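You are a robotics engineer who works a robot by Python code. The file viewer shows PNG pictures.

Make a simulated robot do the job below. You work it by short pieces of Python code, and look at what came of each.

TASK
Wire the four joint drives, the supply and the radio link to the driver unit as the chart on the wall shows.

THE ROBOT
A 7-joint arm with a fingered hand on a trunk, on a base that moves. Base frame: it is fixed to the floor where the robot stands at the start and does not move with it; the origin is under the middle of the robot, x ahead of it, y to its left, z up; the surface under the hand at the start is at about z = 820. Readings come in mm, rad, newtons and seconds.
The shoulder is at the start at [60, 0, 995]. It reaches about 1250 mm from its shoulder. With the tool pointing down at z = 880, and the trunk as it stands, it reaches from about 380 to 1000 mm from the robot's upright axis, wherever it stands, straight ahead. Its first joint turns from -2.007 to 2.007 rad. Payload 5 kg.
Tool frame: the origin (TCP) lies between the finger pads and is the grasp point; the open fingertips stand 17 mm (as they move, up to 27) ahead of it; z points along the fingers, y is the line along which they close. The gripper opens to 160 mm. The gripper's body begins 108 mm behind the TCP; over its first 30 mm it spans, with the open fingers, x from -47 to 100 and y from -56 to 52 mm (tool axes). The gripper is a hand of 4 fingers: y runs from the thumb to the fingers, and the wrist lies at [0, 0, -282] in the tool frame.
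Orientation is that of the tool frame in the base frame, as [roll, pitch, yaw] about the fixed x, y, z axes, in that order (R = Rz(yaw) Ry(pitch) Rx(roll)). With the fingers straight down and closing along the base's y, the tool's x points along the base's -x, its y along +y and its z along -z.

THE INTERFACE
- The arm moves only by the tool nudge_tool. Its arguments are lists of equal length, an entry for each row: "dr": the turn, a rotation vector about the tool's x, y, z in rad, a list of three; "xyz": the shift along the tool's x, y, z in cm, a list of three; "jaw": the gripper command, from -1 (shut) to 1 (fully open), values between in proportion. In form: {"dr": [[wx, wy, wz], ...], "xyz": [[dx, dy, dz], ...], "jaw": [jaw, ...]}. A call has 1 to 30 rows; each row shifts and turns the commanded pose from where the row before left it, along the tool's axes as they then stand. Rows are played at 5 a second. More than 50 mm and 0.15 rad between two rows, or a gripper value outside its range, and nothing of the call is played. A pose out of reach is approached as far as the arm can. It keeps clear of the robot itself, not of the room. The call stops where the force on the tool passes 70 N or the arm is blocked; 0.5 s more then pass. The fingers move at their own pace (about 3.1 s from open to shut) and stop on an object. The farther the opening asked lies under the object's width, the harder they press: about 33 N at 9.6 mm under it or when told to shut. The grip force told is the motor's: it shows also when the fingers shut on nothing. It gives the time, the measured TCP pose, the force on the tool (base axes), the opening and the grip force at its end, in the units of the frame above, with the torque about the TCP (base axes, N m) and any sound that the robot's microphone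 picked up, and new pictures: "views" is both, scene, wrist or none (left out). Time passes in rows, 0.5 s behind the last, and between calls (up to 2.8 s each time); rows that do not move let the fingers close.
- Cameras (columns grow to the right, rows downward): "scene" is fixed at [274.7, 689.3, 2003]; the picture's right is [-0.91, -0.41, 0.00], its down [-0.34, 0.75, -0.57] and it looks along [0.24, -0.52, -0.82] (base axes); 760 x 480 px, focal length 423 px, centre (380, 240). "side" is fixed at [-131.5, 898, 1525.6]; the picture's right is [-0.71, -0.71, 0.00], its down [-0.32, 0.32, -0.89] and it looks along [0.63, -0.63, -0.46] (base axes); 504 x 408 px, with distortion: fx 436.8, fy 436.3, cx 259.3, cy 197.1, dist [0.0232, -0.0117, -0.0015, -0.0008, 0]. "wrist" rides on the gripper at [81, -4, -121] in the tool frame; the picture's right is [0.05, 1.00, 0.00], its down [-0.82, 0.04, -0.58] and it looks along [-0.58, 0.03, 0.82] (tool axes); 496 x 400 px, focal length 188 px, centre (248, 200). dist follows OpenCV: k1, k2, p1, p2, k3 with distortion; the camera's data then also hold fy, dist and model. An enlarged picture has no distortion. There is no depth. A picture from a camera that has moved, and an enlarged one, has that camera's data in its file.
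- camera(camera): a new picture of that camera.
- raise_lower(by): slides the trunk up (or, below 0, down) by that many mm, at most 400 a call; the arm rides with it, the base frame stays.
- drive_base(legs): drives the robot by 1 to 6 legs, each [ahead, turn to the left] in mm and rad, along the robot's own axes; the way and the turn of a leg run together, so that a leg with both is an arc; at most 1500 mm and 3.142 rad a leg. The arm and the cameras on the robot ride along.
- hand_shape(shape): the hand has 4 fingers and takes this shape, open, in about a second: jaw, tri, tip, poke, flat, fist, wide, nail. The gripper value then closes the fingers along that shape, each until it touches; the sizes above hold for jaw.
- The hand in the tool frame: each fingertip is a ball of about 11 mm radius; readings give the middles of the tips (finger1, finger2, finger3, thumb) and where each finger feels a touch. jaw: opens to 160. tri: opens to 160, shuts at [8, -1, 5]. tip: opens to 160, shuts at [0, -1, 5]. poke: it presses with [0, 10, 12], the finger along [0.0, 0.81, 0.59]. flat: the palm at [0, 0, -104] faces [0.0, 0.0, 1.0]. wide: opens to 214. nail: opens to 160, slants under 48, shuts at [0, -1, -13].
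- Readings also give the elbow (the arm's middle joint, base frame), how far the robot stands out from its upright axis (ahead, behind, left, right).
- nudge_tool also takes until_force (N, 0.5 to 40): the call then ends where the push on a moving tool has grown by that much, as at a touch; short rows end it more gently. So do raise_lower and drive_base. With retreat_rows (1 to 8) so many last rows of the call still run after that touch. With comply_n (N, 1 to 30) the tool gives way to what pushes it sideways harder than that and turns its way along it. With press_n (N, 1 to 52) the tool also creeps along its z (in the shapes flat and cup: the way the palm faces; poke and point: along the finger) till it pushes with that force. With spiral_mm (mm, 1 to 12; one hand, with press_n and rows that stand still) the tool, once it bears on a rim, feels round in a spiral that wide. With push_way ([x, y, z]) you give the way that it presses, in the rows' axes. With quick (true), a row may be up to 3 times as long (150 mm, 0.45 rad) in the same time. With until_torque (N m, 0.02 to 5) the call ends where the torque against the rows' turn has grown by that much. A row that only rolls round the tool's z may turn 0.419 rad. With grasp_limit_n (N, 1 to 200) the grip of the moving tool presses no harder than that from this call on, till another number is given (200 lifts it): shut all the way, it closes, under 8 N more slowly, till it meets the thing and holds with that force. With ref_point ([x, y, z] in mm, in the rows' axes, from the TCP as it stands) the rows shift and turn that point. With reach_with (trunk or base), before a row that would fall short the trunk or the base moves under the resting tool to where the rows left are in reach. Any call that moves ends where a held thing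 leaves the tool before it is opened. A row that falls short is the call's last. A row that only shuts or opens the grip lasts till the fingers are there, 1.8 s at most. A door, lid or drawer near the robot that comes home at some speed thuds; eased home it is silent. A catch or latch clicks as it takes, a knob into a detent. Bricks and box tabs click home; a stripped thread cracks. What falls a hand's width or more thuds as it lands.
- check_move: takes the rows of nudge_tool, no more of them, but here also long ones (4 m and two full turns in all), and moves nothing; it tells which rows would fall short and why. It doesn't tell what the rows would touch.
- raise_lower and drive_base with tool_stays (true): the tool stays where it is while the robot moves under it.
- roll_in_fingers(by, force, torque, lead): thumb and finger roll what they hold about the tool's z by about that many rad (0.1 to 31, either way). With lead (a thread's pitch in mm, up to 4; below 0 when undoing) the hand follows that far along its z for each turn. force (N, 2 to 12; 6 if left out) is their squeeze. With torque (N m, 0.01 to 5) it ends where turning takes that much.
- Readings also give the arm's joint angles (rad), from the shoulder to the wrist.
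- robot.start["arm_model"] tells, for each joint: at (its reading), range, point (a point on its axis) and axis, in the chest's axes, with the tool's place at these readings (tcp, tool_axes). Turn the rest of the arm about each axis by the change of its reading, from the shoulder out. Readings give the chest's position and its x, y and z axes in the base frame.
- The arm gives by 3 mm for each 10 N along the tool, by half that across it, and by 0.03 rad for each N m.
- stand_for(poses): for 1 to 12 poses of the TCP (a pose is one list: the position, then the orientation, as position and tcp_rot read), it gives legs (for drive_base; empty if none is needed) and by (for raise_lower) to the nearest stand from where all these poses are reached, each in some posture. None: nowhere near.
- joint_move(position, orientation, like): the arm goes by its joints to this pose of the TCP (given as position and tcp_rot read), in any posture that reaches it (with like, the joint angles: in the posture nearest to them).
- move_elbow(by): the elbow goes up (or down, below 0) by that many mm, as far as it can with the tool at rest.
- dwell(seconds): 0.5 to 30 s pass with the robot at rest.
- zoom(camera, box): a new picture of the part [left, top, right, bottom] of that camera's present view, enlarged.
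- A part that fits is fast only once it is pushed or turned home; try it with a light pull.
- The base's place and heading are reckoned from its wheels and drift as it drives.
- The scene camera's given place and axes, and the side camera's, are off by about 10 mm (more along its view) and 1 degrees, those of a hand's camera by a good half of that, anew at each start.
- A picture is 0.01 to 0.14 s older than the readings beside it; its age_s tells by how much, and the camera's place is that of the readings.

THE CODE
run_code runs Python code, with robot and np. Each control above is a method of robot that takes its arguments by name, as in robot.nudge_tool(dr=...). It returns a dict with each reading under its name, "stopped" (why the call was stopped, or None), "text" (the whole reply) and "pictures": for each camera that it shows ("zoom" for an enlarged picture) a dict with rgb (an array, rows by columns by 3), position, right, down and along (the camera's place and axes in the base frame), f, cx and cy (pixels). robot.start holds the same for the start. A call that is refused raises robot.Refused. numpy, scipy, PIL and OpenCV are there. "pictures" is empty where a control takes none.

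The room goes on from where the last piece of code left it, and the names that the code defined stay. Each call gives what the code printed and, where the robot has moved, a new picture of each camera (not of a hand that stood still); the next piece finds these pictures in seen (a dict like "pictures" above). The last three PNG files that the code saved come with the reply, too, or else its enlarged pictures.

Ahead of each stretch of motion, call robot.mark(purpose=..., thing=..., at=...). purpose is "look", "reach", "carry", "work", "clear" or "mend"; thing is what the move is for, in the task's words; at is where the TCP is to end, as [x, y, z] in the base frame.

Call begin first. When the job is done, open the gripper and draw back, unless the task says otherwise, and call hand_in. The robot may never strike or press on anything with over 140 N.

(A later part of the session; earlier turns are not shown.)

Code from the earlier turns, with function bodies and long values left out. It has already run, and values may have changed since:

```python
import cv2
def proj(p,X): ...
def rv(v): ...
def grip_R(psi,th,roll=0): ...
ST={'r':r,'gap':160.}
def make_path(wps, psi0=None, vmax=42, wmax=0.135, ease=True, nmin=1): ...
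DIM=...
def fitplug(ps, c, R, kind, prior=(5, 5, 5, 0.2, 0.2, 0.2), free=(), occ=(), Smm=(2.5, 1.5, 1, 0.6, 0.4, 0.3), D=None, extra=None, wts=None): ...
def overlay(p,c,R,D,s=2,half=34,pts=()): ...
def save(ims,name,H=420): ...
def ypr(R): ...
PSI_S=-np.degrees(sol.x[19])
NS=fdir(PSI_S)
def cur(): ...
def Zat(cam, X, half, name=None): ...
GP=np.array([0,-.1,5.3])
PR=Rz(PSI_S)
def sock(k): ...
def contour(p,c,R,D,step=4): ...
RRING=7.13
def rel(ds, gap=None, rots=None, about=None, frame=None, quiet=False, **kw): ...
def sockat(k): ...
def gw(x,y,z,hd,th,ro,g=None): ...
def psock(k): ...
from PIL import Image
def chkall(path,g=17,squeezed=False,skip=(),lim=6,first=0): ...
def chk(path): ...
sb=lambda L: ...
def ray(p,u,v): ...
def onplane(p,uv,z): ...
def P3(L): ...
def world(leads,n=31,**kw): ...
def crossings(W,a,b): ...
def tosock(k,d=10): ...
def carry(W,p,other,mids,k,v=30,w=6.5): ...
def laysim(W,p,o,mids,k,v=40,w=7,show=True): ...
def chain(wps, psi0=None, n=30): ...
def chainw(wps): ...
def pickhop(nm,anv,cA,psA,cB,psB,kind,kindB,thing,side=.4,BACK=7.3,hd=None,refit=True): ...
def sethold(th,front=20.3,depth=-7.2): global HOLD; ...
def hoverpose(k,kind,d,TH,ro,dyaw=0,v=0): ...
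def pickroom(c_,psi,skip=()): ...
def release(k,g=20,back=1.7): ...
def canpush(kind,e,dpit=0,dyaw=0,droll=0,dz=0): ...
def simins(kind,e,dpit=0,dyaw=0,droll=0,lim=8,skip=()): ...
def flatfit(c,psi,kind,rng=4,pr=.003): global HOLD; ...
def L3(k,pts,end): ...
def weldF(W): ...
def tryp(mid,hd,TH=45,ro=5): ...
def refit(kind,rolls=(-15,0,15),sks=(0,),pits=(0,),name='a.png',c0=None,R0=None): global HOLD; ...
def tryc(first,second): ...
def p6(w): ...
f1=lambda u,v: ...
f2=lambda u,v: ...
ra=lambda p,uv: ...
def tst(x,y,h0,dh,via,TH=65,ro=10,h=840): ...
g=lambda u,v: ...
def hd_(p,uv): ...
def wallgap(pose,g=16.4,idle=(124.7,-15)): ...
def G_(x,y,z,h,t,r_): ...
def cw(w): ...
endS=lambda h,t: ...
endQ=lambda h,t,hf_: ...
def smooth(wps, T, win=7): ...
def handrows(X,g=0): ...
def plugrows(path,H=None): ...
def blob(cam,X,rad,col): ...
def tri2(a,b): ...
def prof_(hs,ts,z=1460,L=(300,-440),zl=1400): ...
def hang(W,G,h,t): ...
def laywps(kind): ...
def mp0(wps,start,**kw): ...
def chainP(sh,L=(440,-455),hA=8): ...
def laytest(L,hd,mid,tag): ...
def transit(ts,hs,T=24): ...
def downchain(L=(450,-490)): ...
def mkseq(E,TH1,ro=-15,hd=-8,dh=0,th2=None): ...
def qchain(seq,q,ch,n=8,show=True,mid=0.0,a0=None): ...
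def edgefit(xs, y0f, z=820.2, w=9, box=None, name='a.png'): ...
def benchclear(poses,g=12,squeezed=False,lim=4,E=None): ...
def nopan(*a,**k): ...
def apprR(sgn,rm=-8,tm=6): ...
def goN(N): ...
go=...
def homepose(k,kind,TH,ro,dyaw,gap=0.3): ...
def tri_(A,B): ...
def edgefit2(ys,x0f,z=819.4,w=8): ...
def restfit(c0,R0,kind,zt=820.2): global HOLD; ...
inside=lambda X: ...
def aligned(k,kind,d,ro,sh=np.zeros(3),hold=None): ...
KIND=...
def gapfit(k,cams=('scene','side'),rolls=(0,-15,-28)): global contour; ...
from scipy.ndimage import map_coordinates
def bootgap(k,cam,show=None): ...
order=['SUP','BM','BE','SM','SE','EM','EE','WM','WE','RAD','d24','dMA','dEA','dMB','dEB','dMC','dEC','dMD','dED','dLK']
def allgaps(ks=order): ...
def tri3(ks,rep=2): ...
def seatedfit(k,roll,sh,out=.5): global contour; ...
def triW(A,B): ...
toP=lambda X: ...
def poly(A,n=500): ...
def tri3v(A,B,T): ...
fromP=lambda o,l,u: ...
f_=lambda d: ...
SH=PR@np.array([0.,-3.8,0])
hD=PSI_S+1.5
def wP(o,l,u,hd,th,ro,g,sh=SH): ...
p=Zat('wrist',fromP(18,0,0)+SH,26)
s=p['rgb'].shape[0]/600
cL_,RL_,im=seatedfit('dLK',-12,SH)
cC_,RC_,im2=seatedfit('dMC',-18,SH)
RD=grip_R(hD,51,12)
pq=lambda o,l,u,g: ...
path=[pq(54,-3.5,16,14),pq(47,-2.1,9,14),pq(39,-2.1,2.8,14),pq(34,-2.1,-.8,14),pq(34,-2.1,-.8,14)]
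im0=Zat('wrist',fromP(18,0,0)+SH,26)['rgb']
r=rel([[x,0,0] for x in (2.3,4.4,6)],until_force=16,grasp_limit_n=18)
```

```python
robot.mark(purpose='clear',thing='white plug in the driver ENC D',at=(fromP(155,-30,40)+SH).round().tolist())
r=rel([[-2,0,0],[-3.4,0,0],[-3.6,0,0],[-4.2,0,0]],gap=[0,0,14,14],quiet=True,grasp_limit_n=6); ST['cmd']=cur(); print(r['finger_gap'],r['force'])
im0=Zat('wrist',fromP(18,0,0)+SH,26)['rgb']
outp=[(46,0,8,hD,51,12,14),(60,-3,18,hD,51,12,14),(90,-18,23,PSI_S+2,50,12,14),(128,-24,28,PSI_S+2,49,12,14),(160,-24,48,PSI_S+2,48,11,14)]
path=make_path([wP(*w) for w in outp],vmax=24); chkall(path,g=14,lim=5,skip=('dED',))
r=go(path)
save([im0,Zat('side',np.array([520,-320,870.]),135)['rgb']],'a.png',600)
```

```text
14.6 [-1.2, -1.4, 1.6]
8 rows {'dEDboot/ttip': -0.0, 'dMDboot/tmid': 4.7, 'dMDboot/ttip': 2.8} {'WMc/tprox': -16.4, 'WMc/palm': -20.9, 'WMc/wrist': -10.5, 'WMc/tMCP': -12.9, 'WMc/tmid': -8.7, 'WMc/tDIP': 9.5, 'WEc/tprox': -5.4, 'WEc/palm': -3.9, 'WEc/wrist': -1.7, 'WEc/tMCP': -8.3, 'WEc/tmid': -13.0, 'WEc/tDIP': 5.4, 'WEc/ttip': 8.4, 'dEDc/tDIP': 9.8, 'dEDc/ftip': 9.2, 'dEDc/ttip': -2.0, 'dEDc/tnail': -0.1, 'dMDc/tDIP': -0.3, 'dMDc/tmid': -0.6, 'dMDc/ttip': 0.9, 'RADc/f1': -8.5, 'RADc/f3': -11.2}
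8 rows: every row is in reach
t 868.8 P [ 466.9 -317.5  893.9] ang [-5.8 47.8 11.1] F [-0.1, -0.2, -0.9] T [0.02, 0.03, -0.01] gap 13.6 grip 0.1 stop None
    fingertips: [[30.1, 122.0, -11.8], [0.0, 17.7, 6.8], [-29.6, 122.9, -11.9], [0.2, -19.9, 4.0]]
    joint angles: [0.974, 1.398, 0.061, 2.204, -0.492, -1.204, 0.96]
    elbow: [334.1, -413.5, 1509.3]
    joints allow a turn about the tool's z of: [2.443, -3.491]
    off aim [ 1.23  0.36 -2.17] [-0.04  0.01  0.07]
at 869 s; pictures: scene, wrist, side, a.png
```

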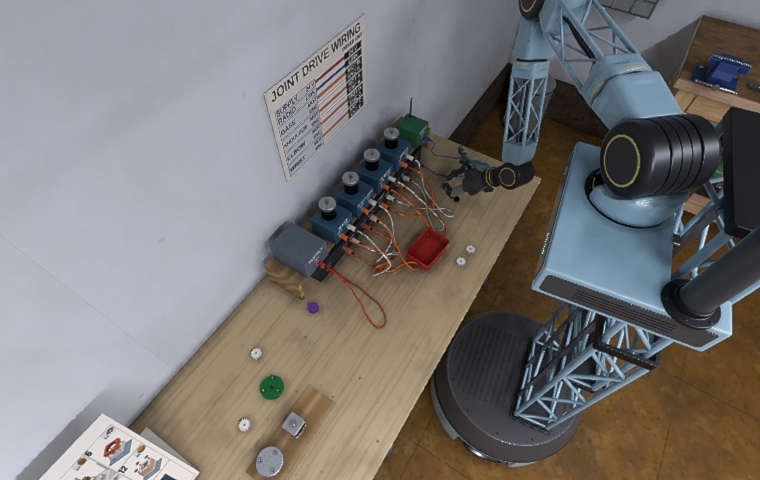

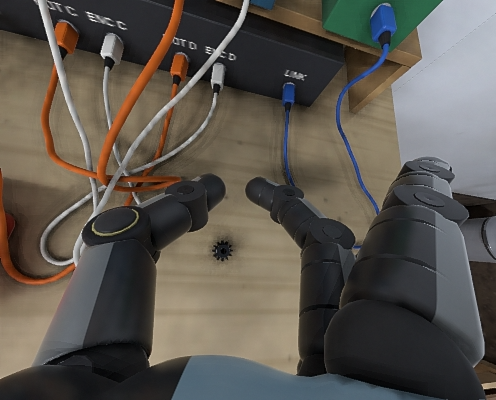

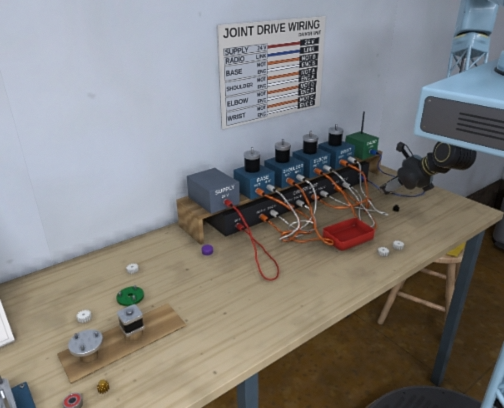

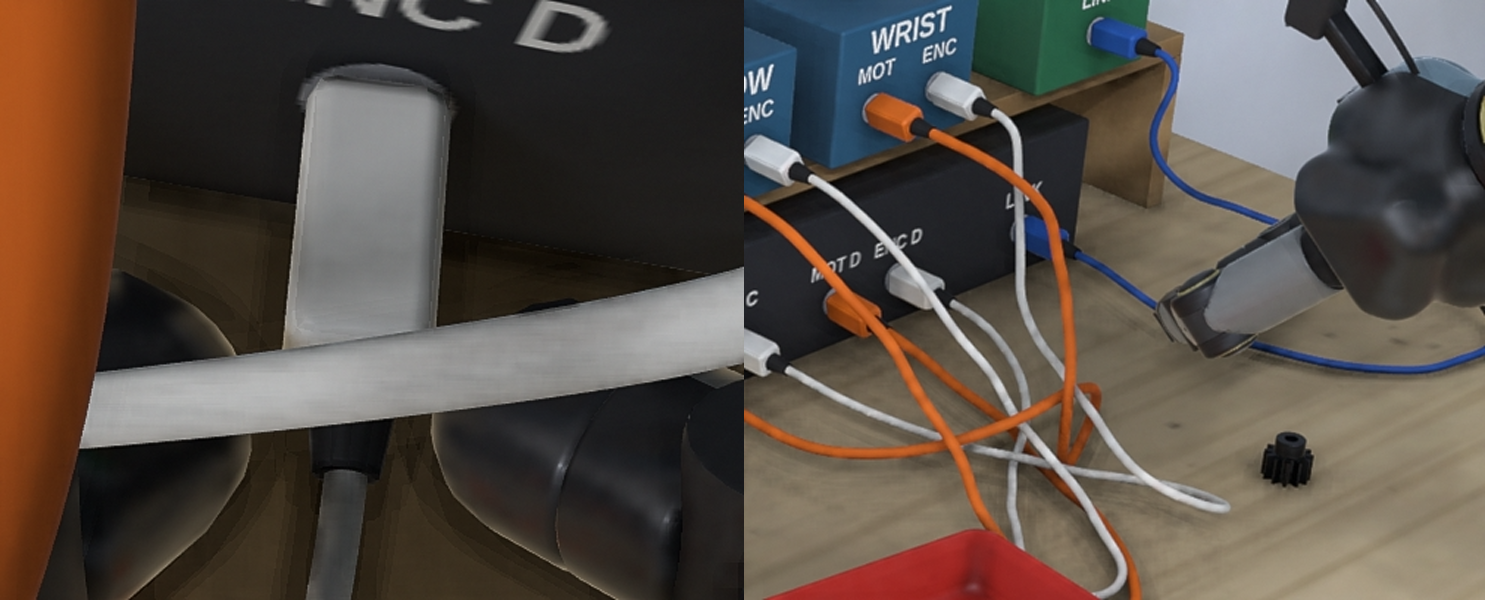

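```python
T3_=tri3(order)
ims=[Zat('wrist',sock(k)+SH-NS*10,14)['rgb'] for k in ('dMC','dEC','dMD','dED','dLK','RAD')]
ims=[cv2.resize(i,(600,484),interpolation=cv2.INTER_CUBIC) for i in ims]; Image.fromarray(np.vstack([np.hstack(ims[:3]),np.hstack(ims[3:])])).save('a.png')
ims=[]
for k in order:
    p=Zat('scene',sock(k),10); s=5; I=cv2.resize(p['rgb'],None,fx=s,fy=s,interpolation=cv2.INTER_CUBIC); u,v=(proj(p,sock(k))*s).astype(int); ims.append(I[v-90:v+110,u-60:u+130].copy())
    cv2.putText(ims[-1],k,(4,18),0,.6,(0,255,0),2)
Image.fromarray(np.vstack([np.hstack(ims[:10]),np.hstack(ims[10:])])).save('b.png')
```

```text
SUP  out 0.14 left -0.04 up 0.20  miss 0.06 n 28
BM   out 0.29 left -0.47 up -0.28  miss 0.03 n 28
BE   out 0.23 left 0.34 up 0.58  miss 0.09 n 28
SM   out 0.55 left -0.14 up -0.77  miss 0.05 n 28
SE   out 0.46 left -0.06 up 0.10  miss 0.04 n 28
EM   out 0.27 left 0.00 up 0.88  miss 0.02 n 27
EE   out 0.48 left 0.13 up 0.02  miss 0.09 n 28
WM   out 0.30 left 0.08 up 0.93  miss 0.10 n 28
WE   out 0.29 left 0.56 up 0.13  miss 0.11 n 28
RAD  out 0.35 left -0.93 up 1.10  miss 0.04 n 28
d24  out 0.31 left 1.47 up 0.64  miss 0.38 n 9
dMA  out 0.69 left 0.18 up -1.28  miss 0.16 n 28
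dEA  out 0.51 left 0.44 up 0.33  miss 0.07 n 15
dMB  out 0.21 left -0.12 up 0.96  miss 0.08 n 16
dEB  out 0.22 left -0.07 up 0.14  miss 0.11 n 28
dMC  out 0.59 left 0.04 up -0.51  miss 0.21 n 29
dEC  out 0.38 left -0.50 up 0.37  miss 0.15 n 28
dED  out 0.26 left -0.08 up 0.49  miss 0.34 n 13
dLK  out 1.01 left 2.07 up 0.75  miss 1.83 n 8
at 869 s; pictures: a.png, b.png
```

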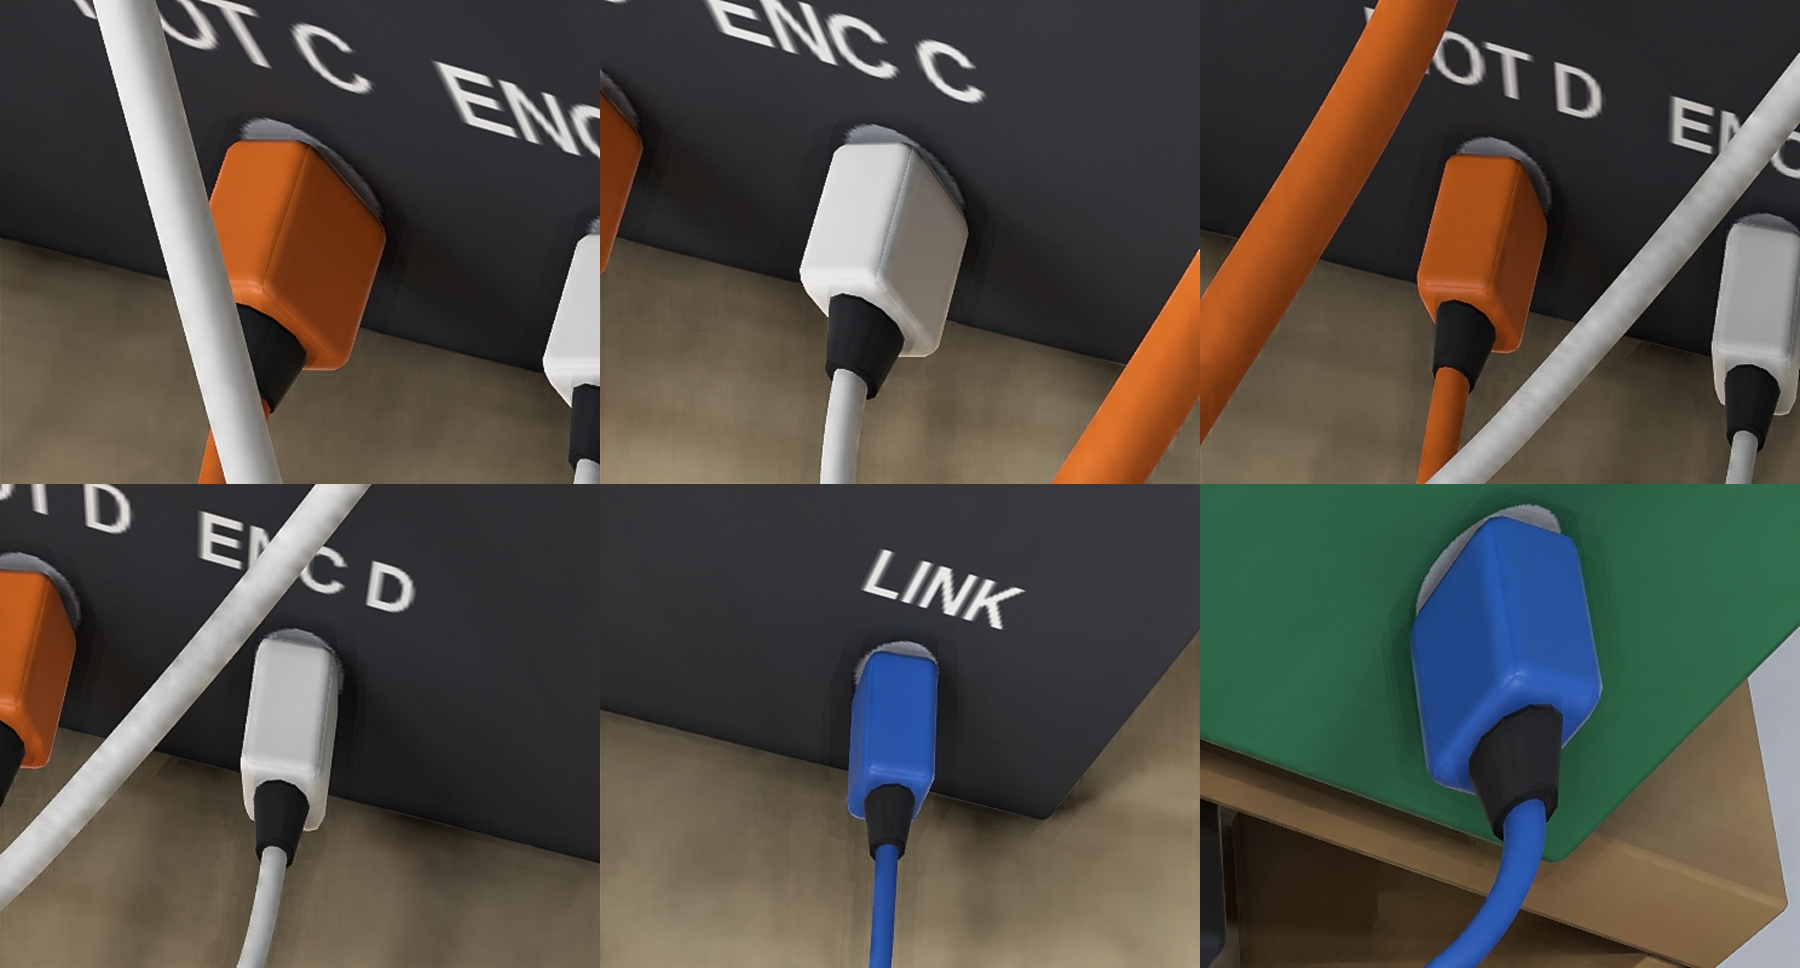

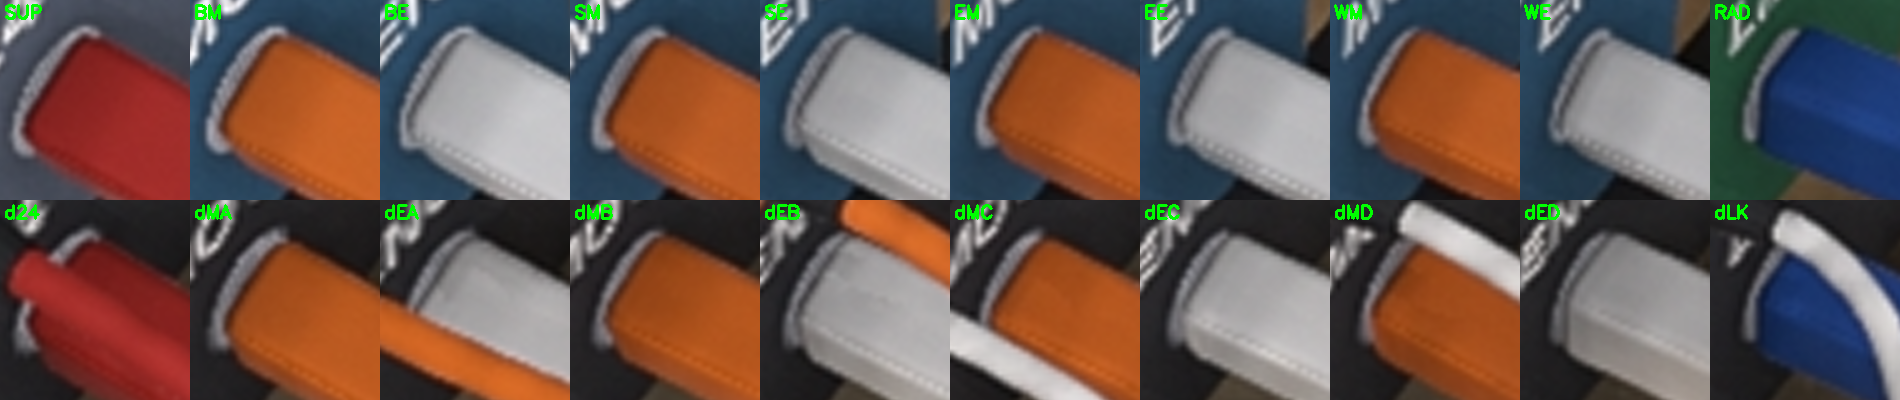

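```python
def ringw(k):
    S=sock(k)+SH; p=Zat('wrist',S-NS*10,14); V=p['rgb'].astype(float).mean(2); ang=np.radians(np.arange(0,360,4)); Cc=(np.outer(np.cos(ang),PR[:,1])+np.outer(np.sin(ang),PR[:,2]))*RRING
    for it,wd in enumerate((9,5,3,3)):
        u0=proj(p,S); ax=proj(p,S+NS)-u0; ax/=np.linalg.norm(ax); U=proj(p,S+Cc); T=np.roll(U,-1,0)-np.roll(U,1,0); N=np.stack([T[:,1],-T[:,0]],1); N/=np.linalg.norm(N,axis=1)[:,None]; N*=np.sign((N*(U-u0)).sum(1))[:,None]
        m=N@ax>.1; U,N=U[m],N[m]; ts=np.arange(-wd,wd+.01,.1); X=U[:,None]+N[:,None]*ts[None,:,None]; v=map_coordinates(V,[X[...,1]-.5,X[...,0]-.5],order=3)
        bg=np.median(v[:,-6:]); up=v>bg+24; d=np.array([ts[np.nonzero(r_)[0][-1]] if r_.any() else np.nan for r_ in up]); w=np.isfinite(d)&(d<wd-.3); d=np.nan_to_num(d)
        for _ in range(4):
            A_=np.c_[N,np.ones(len(N))] if it==3 and False else N; s=np.linalg.lstsq(A_[w],d[w],rcond=None)[0]; w=w&(np.abs(A_@s-d)<max(.8,wd/4))
        S=onplane(p,u0+s[:2],S[2])
    return S,p,int(w.sum())
def wgap(k,roll):
    global contour
    S,p,n=ringw(k); kind=KIND[k]; D=dict(DIM[kind]); D['lp']=D['rp']+.1; keep=contour
    def cont2(p,c,R,D,step=4):
        C=keep(p,c,R,D,step); return C[C[:,0]!=1]
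    def ex(c,R):
        t=((S-c)@NS)/(R[:,0]@NS); x=PR.T@(c+R[:,0]*t-S); return x[1:]/.15
    contour=cont2
    try: cc,RR,_=fitplug([p],S-NS*13.3,PR@rv(np.radians([roll,0,0])),kind,prior=(2,2,2,.15,.02,.03),Smm=(1,.7,.5,.35),extra=ex,D=D); im=overlay(p,cc,RR,D)
    finally: contour=keep
    print(k,'gap %.2f'%((S-cc-RR[:,0]*13)@NS),(ypr(RR)-[PSI_S,0,0]).round(1),'ring pts',n,(PR.T@(S-sock(k))).round(1)); return im
save([wgap(k,rl) for k,rl in (('dMC',-15),('dMD',-20),('dED',-8),('dLK',-9))],'a.png',420)
```

```text
dMC gap 1.12 [  1.   -0.7 -14.2] ring pts 30 [ 1.5 -2.3  0. ]
dMD gap 1.33 [ -2.8  -1.1 -17.5] ring pts 39 [ 1.  -2.7  0. ]
dED gap 0.28 [-0.5  0.4 -8.1] ring pts 34 [ 0.8 -2.6  0. ]
dLK gap 0.45 [-1.2 -0.  -7.8] ring pts 38 [ 0.4 -2.8  0. ]
at 869 s; pictures: a.png
```

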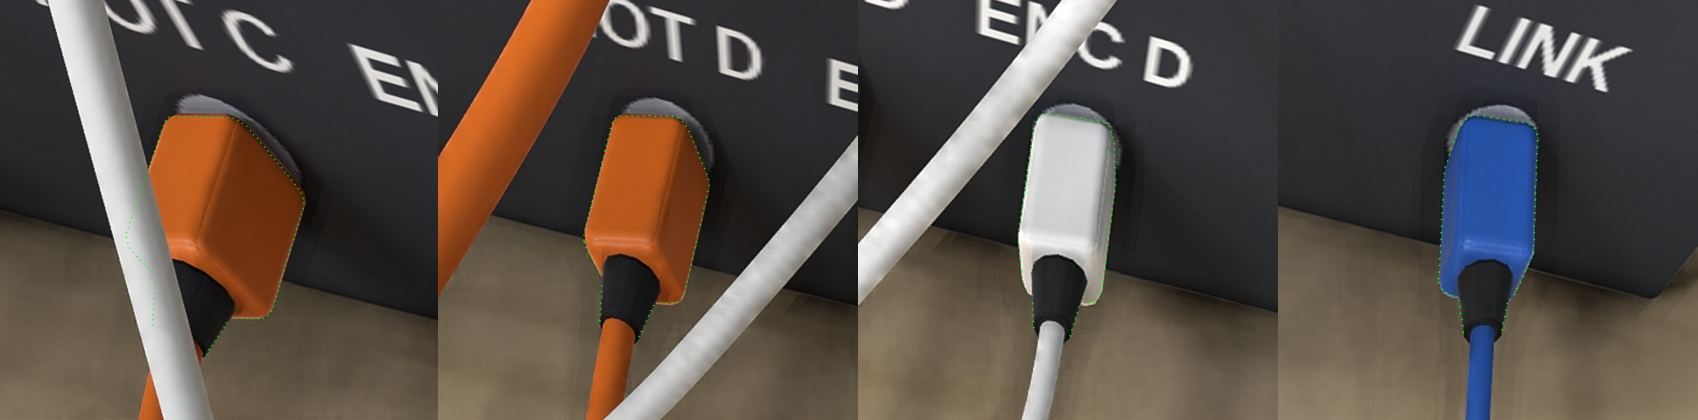

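```python
rows=[]
for k in ('dMA','dMB','dMC','dMD','WM','EM'):
    g1,ims,RR=gapfit(k); rows.append(np.vstack(ims))
Image.fromarray(np.hstack(rows)).save('a.png')
print([bootgap('dMD',c_) for c_ in ('scene','side')])
# boot base of MOT D and MOT C from the hand camera and the scene camera
for k in ('dMD','dMC','dED','dEC'):
    S,p,n=ringw(k); keep=sock
    a_=bootray(k,'scene')
    sock=lambda kk: S
    try: b_=bootray(k,'wrist')
    finally: sock=keep
    if a_ is None or b_ is None: print(k,'hidden'); continue
    pw=dict(b_[0]); pw['position']=pw['position']-(S-sock(k)); X,e_=tri2(a_[:2],(pw,b_[1])); d=PR.T@(X-sock(k)); print(k,'out %.2f left %.2f up %.2f miss %.2f'%(-d[0]-26,d[1],d[2],e_),a_[2],b_[2])
```

```text
dMA O gap 0.89 [ -0.8  -1.5 -16.9] [67, 64]
dMB O gap 0.20 [  0.3   1.1 -15.3] [64, 54]
dMC O gap 0.89 [ -0.8  -0.4 -20.3] [61, 60]
dMD O gap 0.98 [ -2.9  -1.6 -20.1] [61, 57]
WM O gap 0.59 [ -1.    1.7 -24.2] [62, 61]
EM O gap 0.59 [ -0.9   1.4 -23.9] [64, 62]
[(np.float64(0.47373473629513185), 29, 1.704787192554954), None]
dMD hidden
dMC out 0.44 left -0.18 up -1.09 miss 0.25 29 21
dED out 0.26 left 0.07 up 0.28 miss 0.38 29 26
dEC out 0.29 left -0.66 up -0.09 miss 0.26 29 28
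at 869 s; pictures: a.png
```

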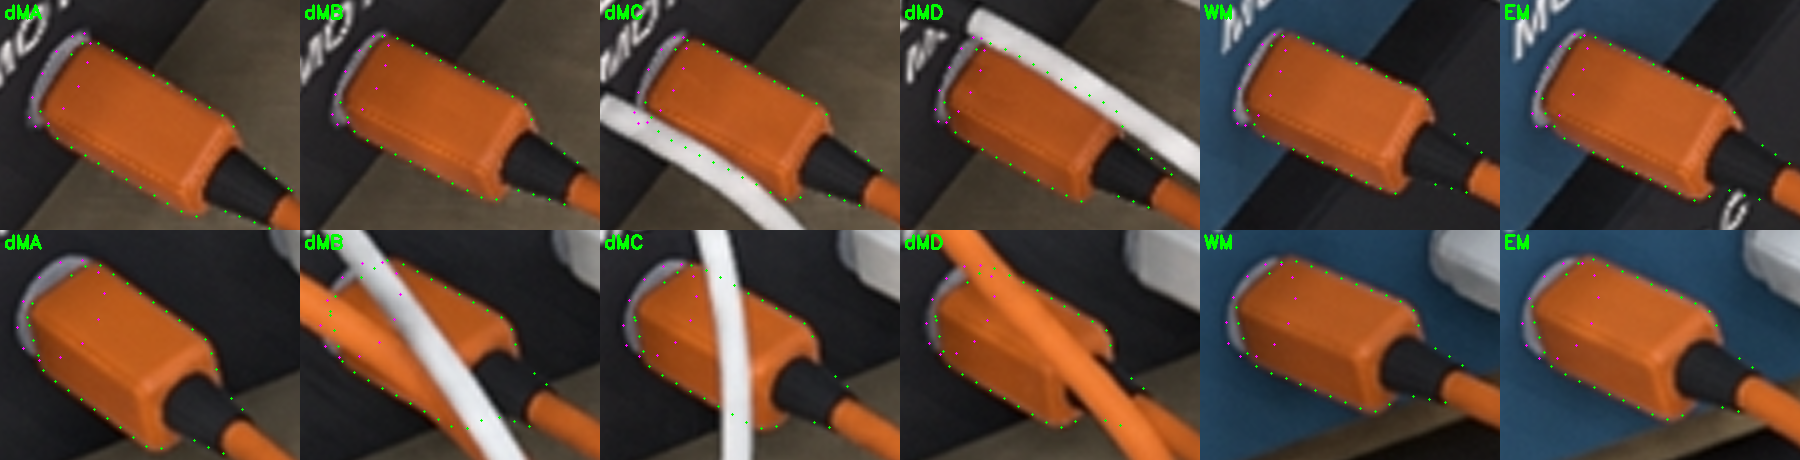

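```python
c=robot.zoom(camera='side',box=[212,14,332,134])['pictures']['zoom']['rgb']; Image.fromarray(c).resize((900,int(900*c.shape[0]/c.shape[1])),Image.BICUBIC).save('a.png')
c=robot.zoom(camera='scene',box=[310,150,470,290])['pictures']['zoom']['rgb']; Image.fromarray(c).resize((1400,int(1400*c.shape[0]/c.shape[1])),Image.BICUBIC).save('b.png')
c=robot.zoom(camera='side',box=[238,150,398,262])['pictures']['zoom']['rgb']; Image.fromarray(c).resize((1400,int(1400*c.shape[0]/c.shape[1])),Image.BICUBIC).save('c.png')
```

```text
at 869 s; pictures: a.png, b.png, c.png
```

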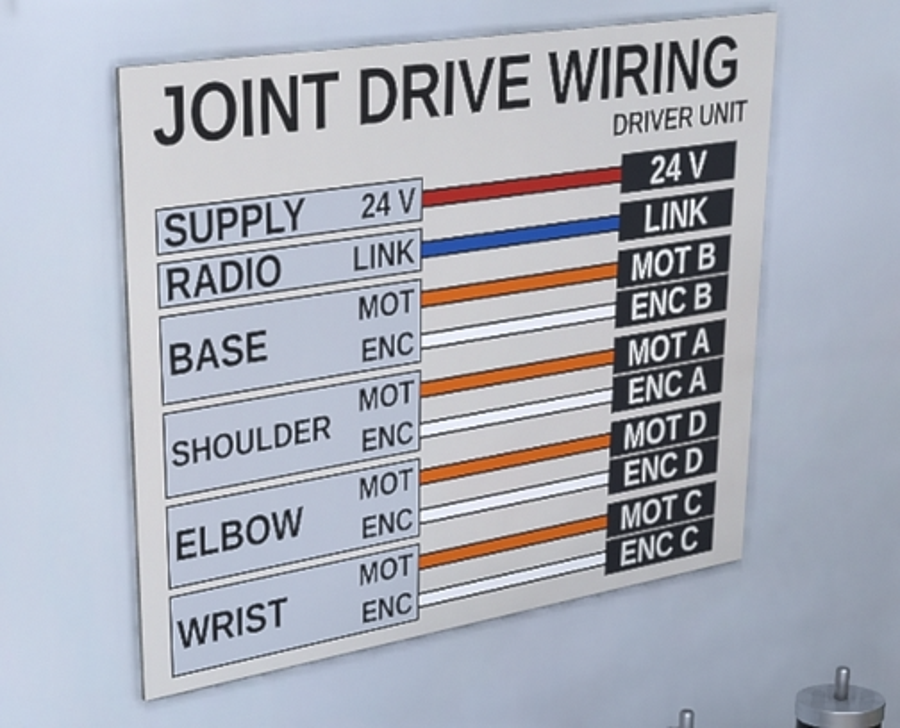

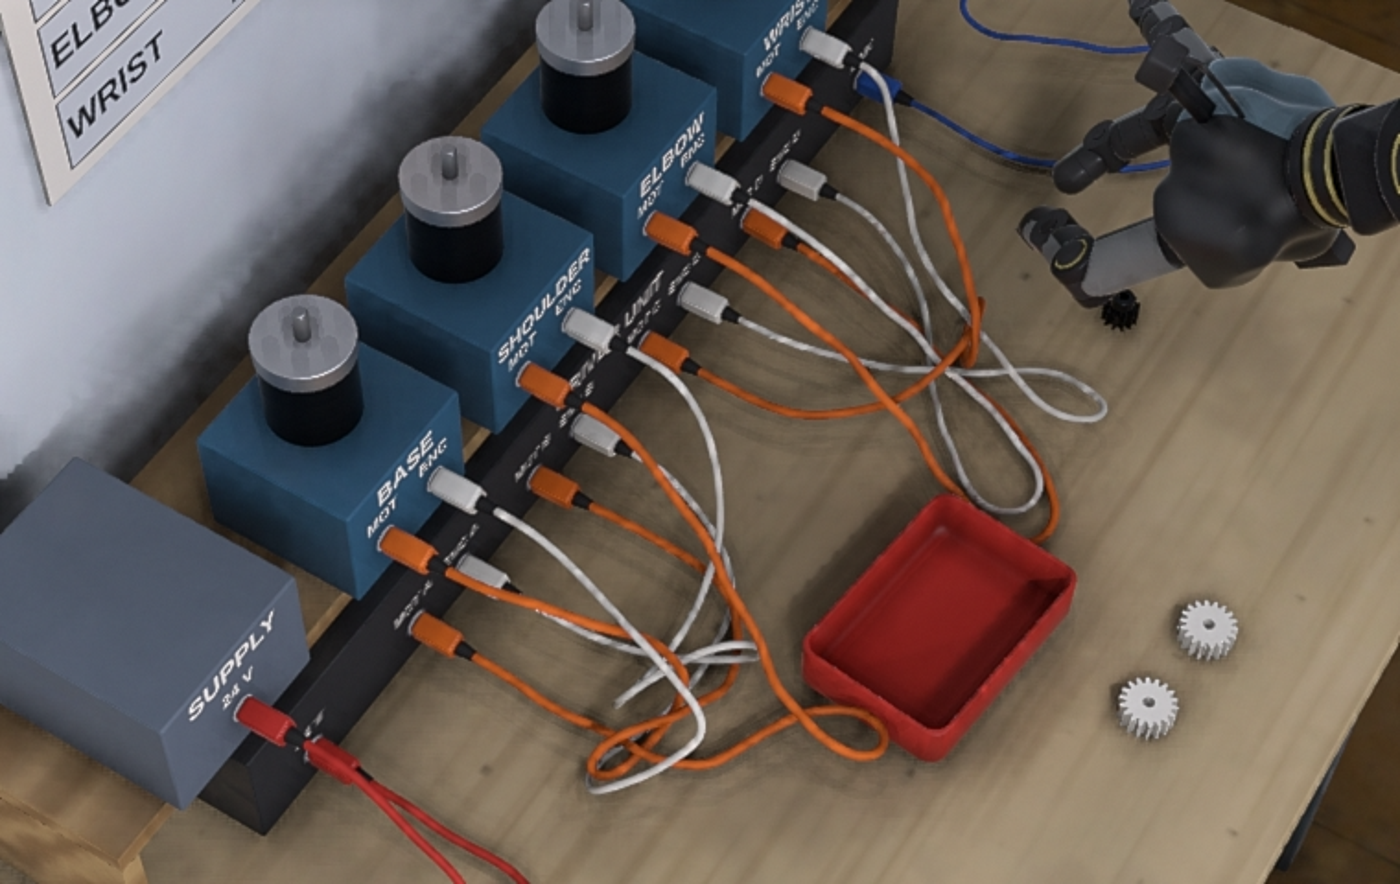

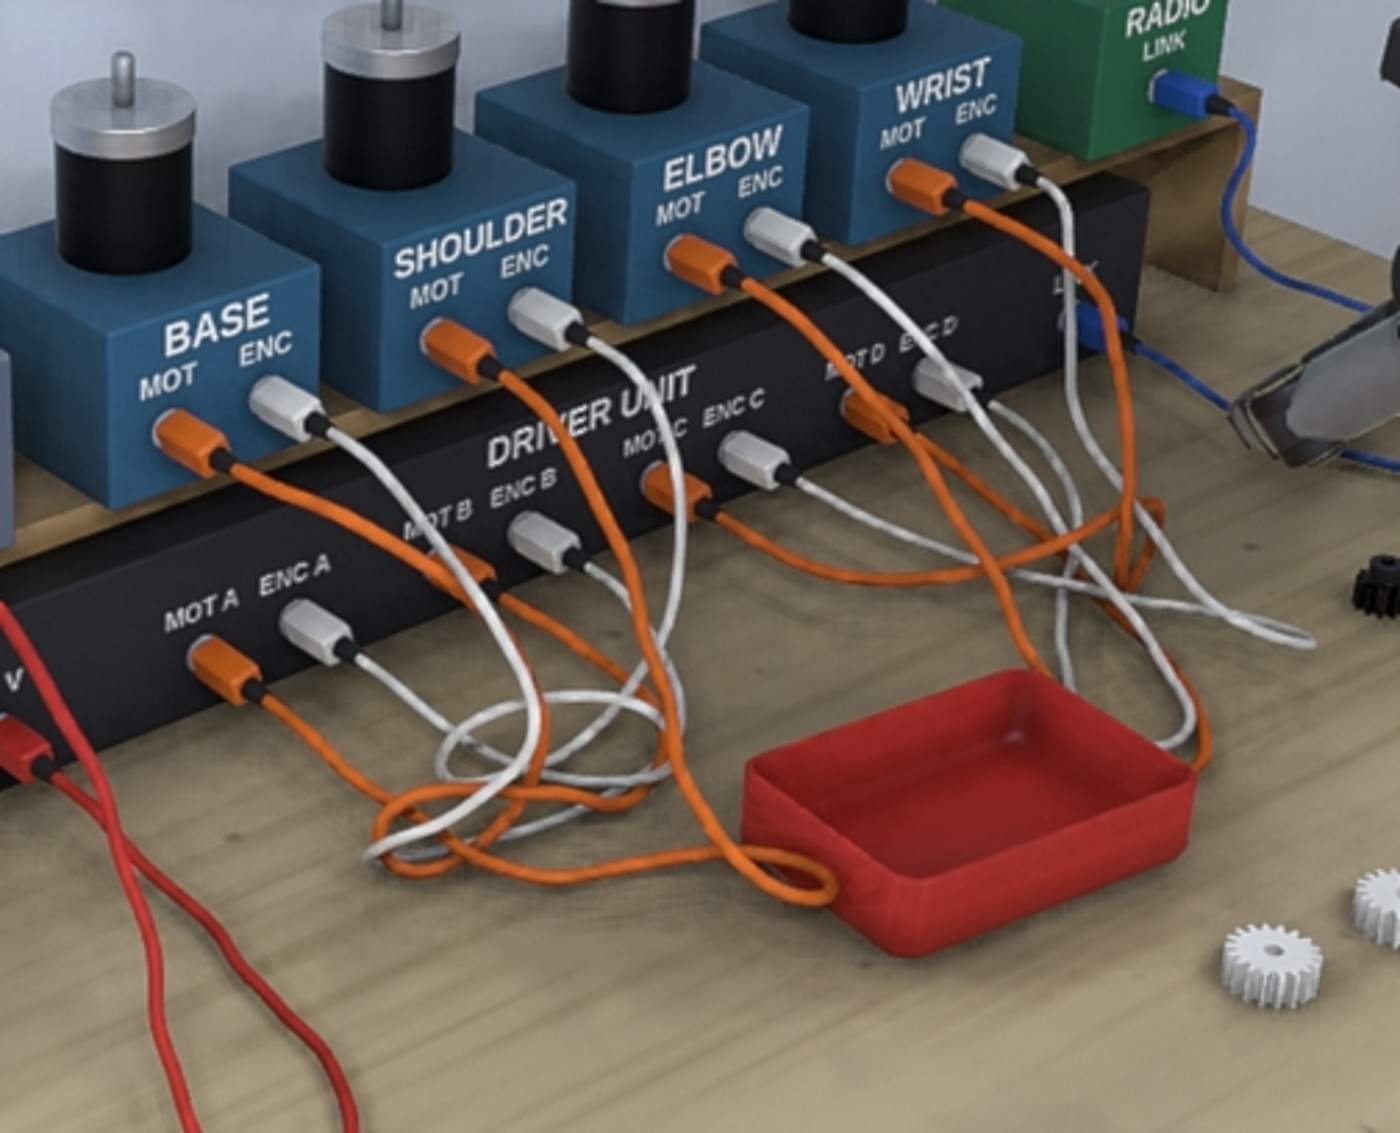

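```python
import inspect
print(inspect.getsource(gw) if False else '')
try:
    path=make_path([gw(450,-325,970,-6,40,6,14), gw(430,-335,1080,-6,28,2,160)])
    print(len(path))
    print(chk(path))
except Exception as e:
    import traceback; traceback.print_exc()
for c in ['scene','side','wrist']:
    r=robot.camera(camera=c)
    from PIL import Image
    Image.fromarray(r['pictures'][c]['rgb']).save(f'fin_{c}.png')
print(r['text'])
```

```text
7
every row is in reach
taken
at 869 s; pictures: scene, wrist, side, fin_scene.png, fin_side.png, fin_wrist.png
```

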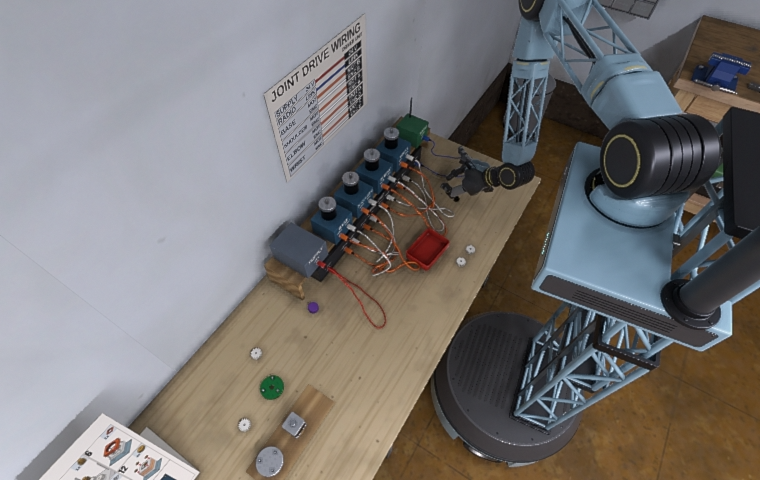

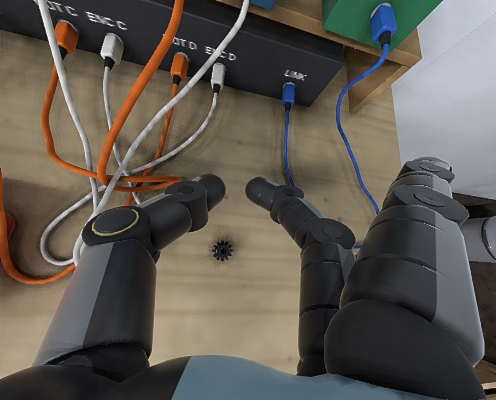

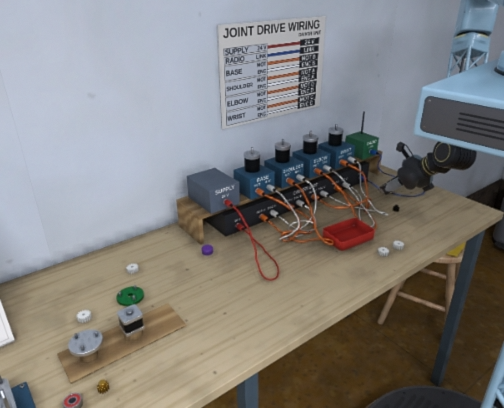

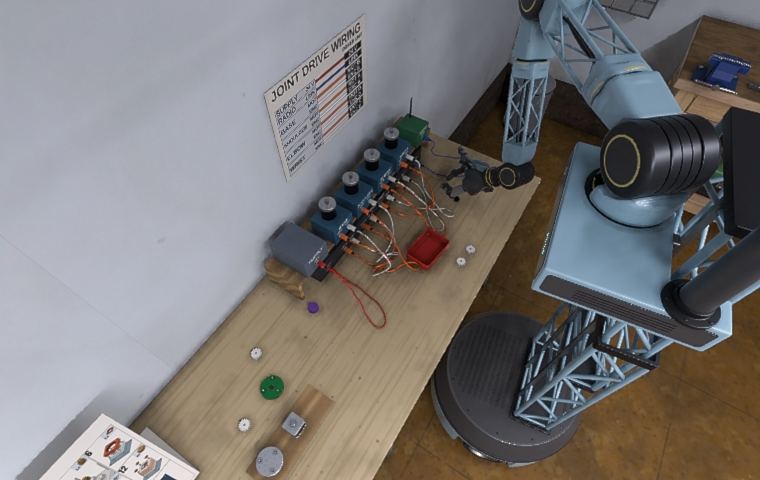

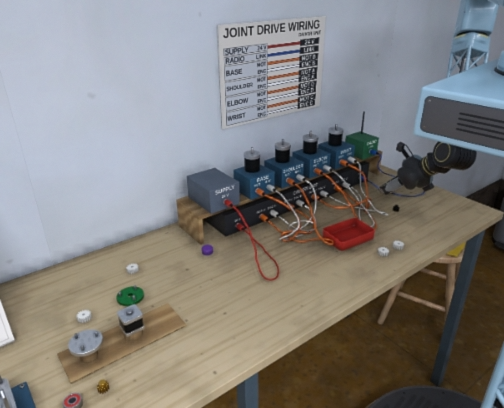

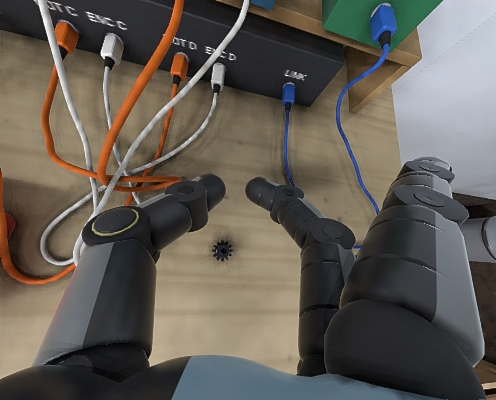

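```python
robot.mark(purpose='clear', thing='the wired driver unit', at=[430,-335,1080])
r=go(path)
try:
    print(r['text'])
except Exception as e:
    print(r)
```

```text
7 rows: every row is in reach
t 870.7 P [ 427.4 -336.  1087.8] ang [-6.1 27.9  2.1] F [0.5, -0.3, 0.1] T [-0.01, 0.0, 0.03] gap 42.8 grip 0.1 stop None
    fingertips: [[30.1, 122.0, -11.8], [-0.3, 32.9, 7.1], [-29.6, 122.9, -11.9], [0.7, -35.3, 4.6]]
    joint angles: [1.138, 0.782, 0.244, 2.429, -0.435, -0.435, 1.107]
    elbow: [223.6, -341.0, 1788.4]
    joints allow a turn about the tool's z of: [3.491, -5.76]
    off aim [ 0.15 -0.35  1.78] [-0.17  0.04 -0.12]
t: 870.7
position: [427.4, -336.0, 1087.8]
tcp_rot: [3.101, -0.486, -0.088]
force: [0.5, -0.3, 0.1]
ft_torque: [-0.01, 0.0, 0.03]
finger_gap: 42.8
finger_force: 0.1
shape: tip
fingertips: [[30.1, 122.0, -11.8], [-0.3, 32.9, 7.1], [-29.6, 122.9, -11.9], [0.7, -35.3, 4.6]]
joint angles: [1.138, 0.782, 0.244, 2.429, -0.435, -0.435, 1.107]
elbow: [223.6, -341.0, 1788.4]
joints allow a turn about the tool's z of: [3.491, -5.76]
trunk travel left (down, up): [-821.0, 169.0]
robot x, y, heading: [-7.0, 0.2, -0.006]
stands out: [462.0, 310.0, 350.0, 473.0]
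chest position: [-7.7, -0.9, 1466.0]
chest axes: [[1.0, 0.0003, -0.0002], [-0.0003, 1.0, 0.0002], [0.0002, -0.0002, 1.0]]
at 871 s; pictures: scene, wrist, side
```

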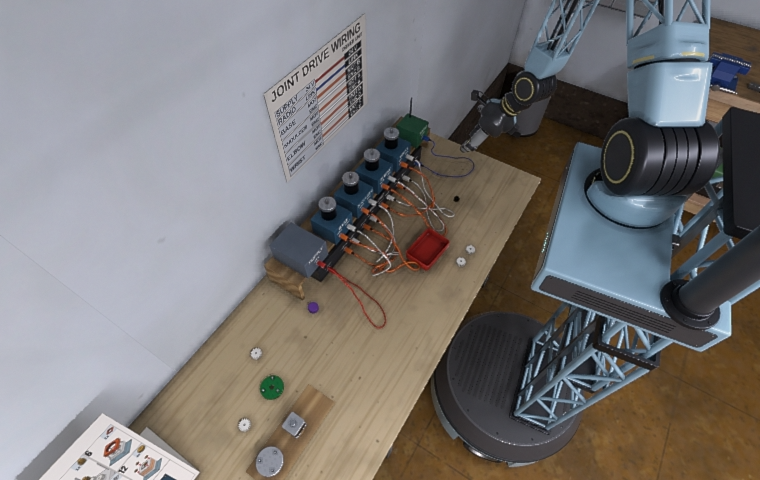

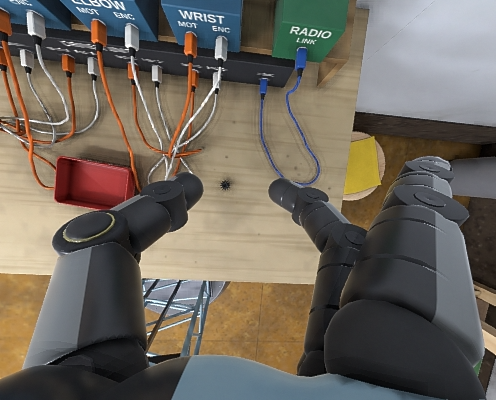

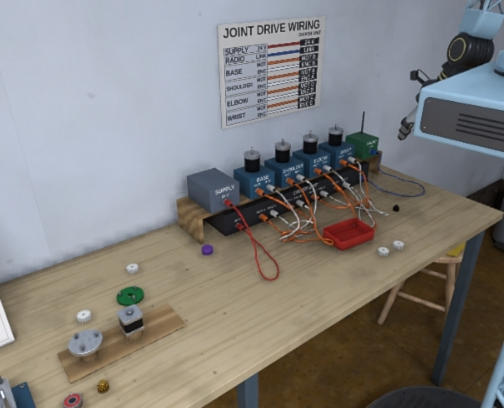

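```python
from PIL import Image
a=robot.start['pictures']['scene']['rgb']; b=robot.camera(camera='scene')['pictures']['scene']['rgb']
im=np.concatenate([a[90:480,130:560],b[90:480,130:560]],1)
Image.fromarray(im).resize((im.shape[1]*2,im.shape[0]*2),Image.LANCZOS).save('cmp_scene.png')
if 'side' in robot.start['pictures']:
    a=robot.start['pictures']['side']['rgb']; b=robot.camera(camera='side')['pictures']['side']['rgb']
    im=np.concatenate([a[100:408],b[100:408]],1)
    Image.fromarray(im).resize((int(im.shape[1]*1.8),int(im.shape[0]*1.8)),Image.LANCZOS).save('cmp_side.png')
w=robot.camera(camera='wrist')['pictures']['wrist']['rgb']
Image.fromarray(w).resize((992,800),Image.LANCZOS).save('fin_w.png')
```

```text
at 872 s; pictures: cmp_scene.png, cmp_side.png, fin_w.png
```

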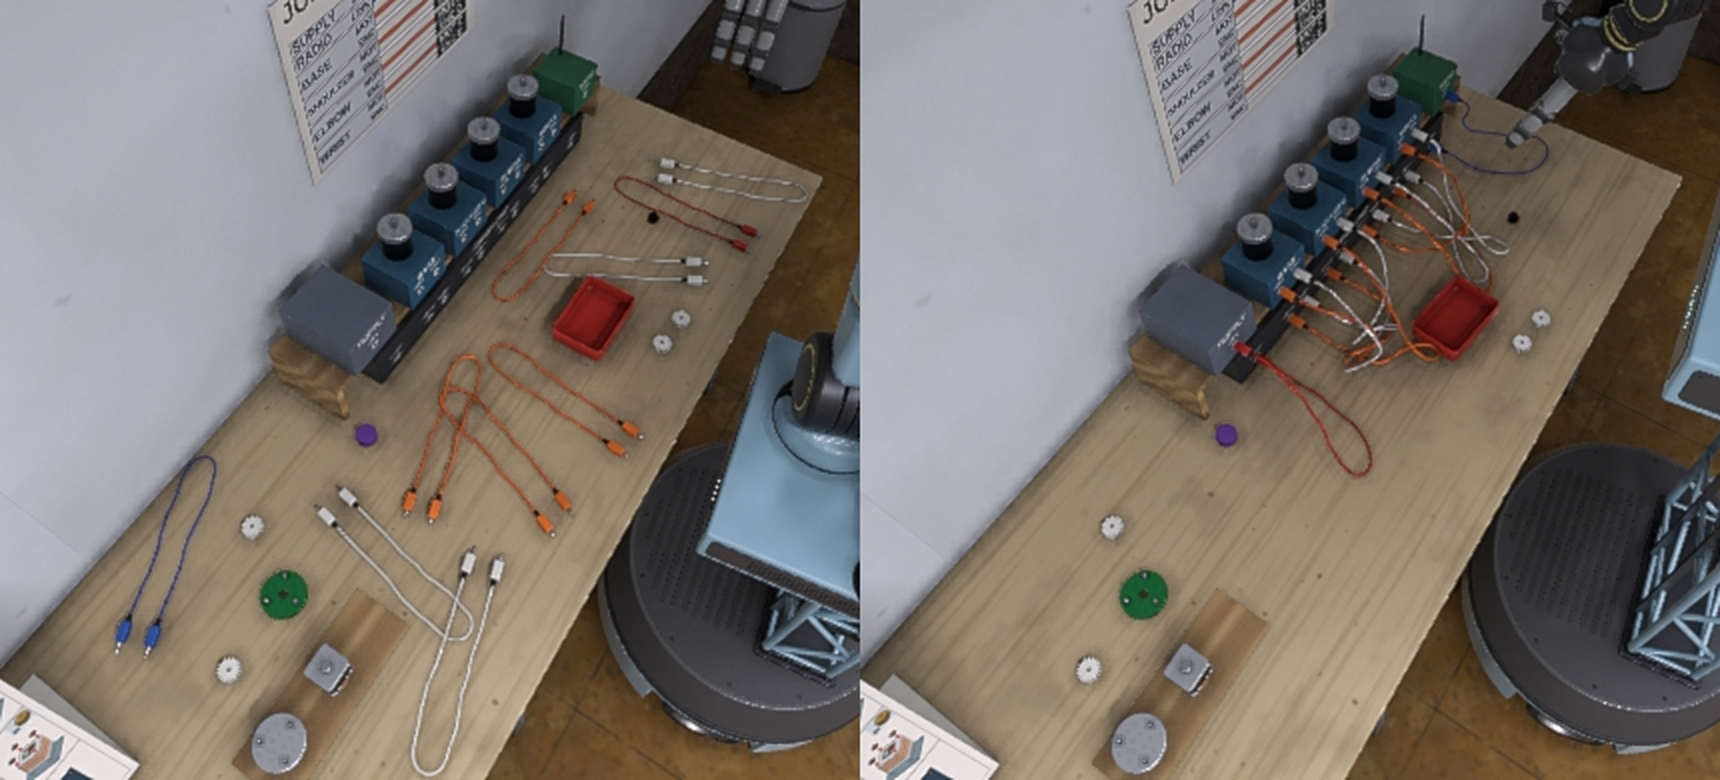

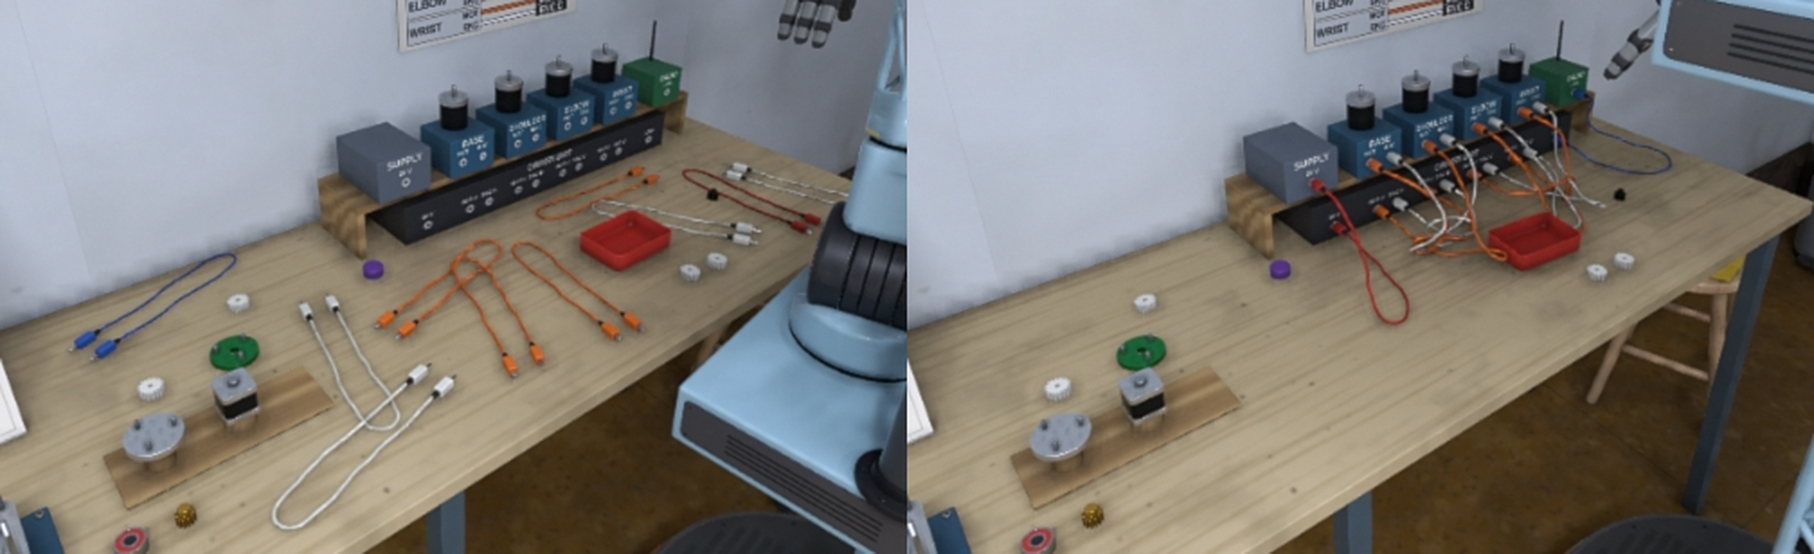

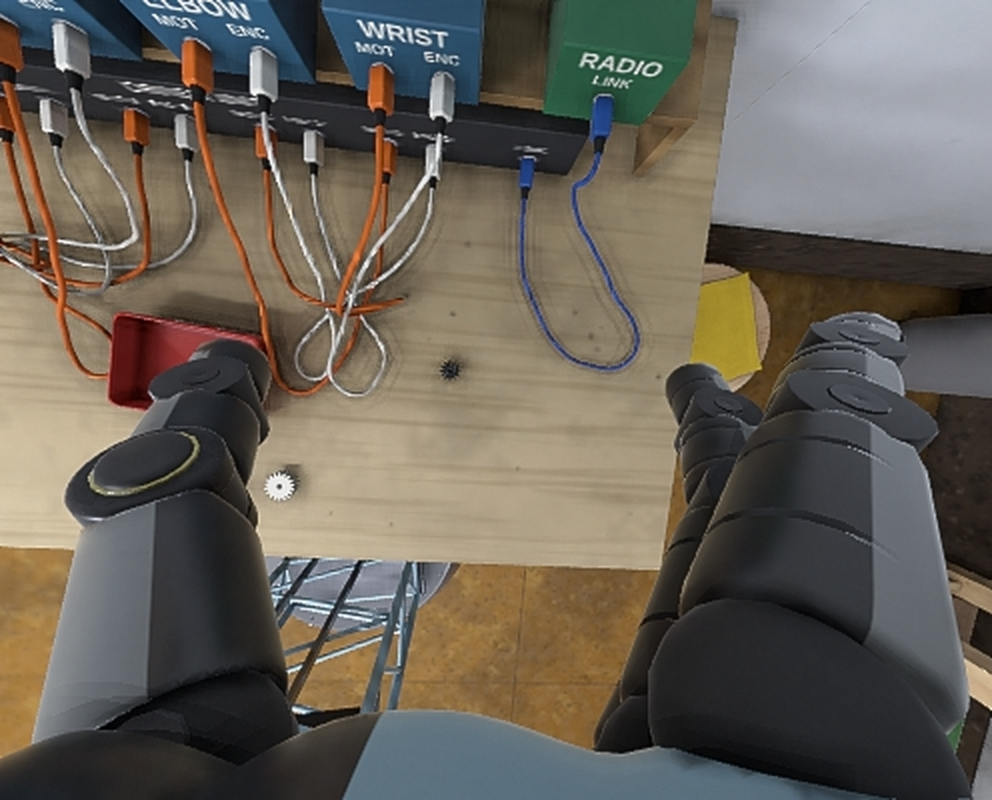

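Request:
hand_in()

```text
Handed in.
```

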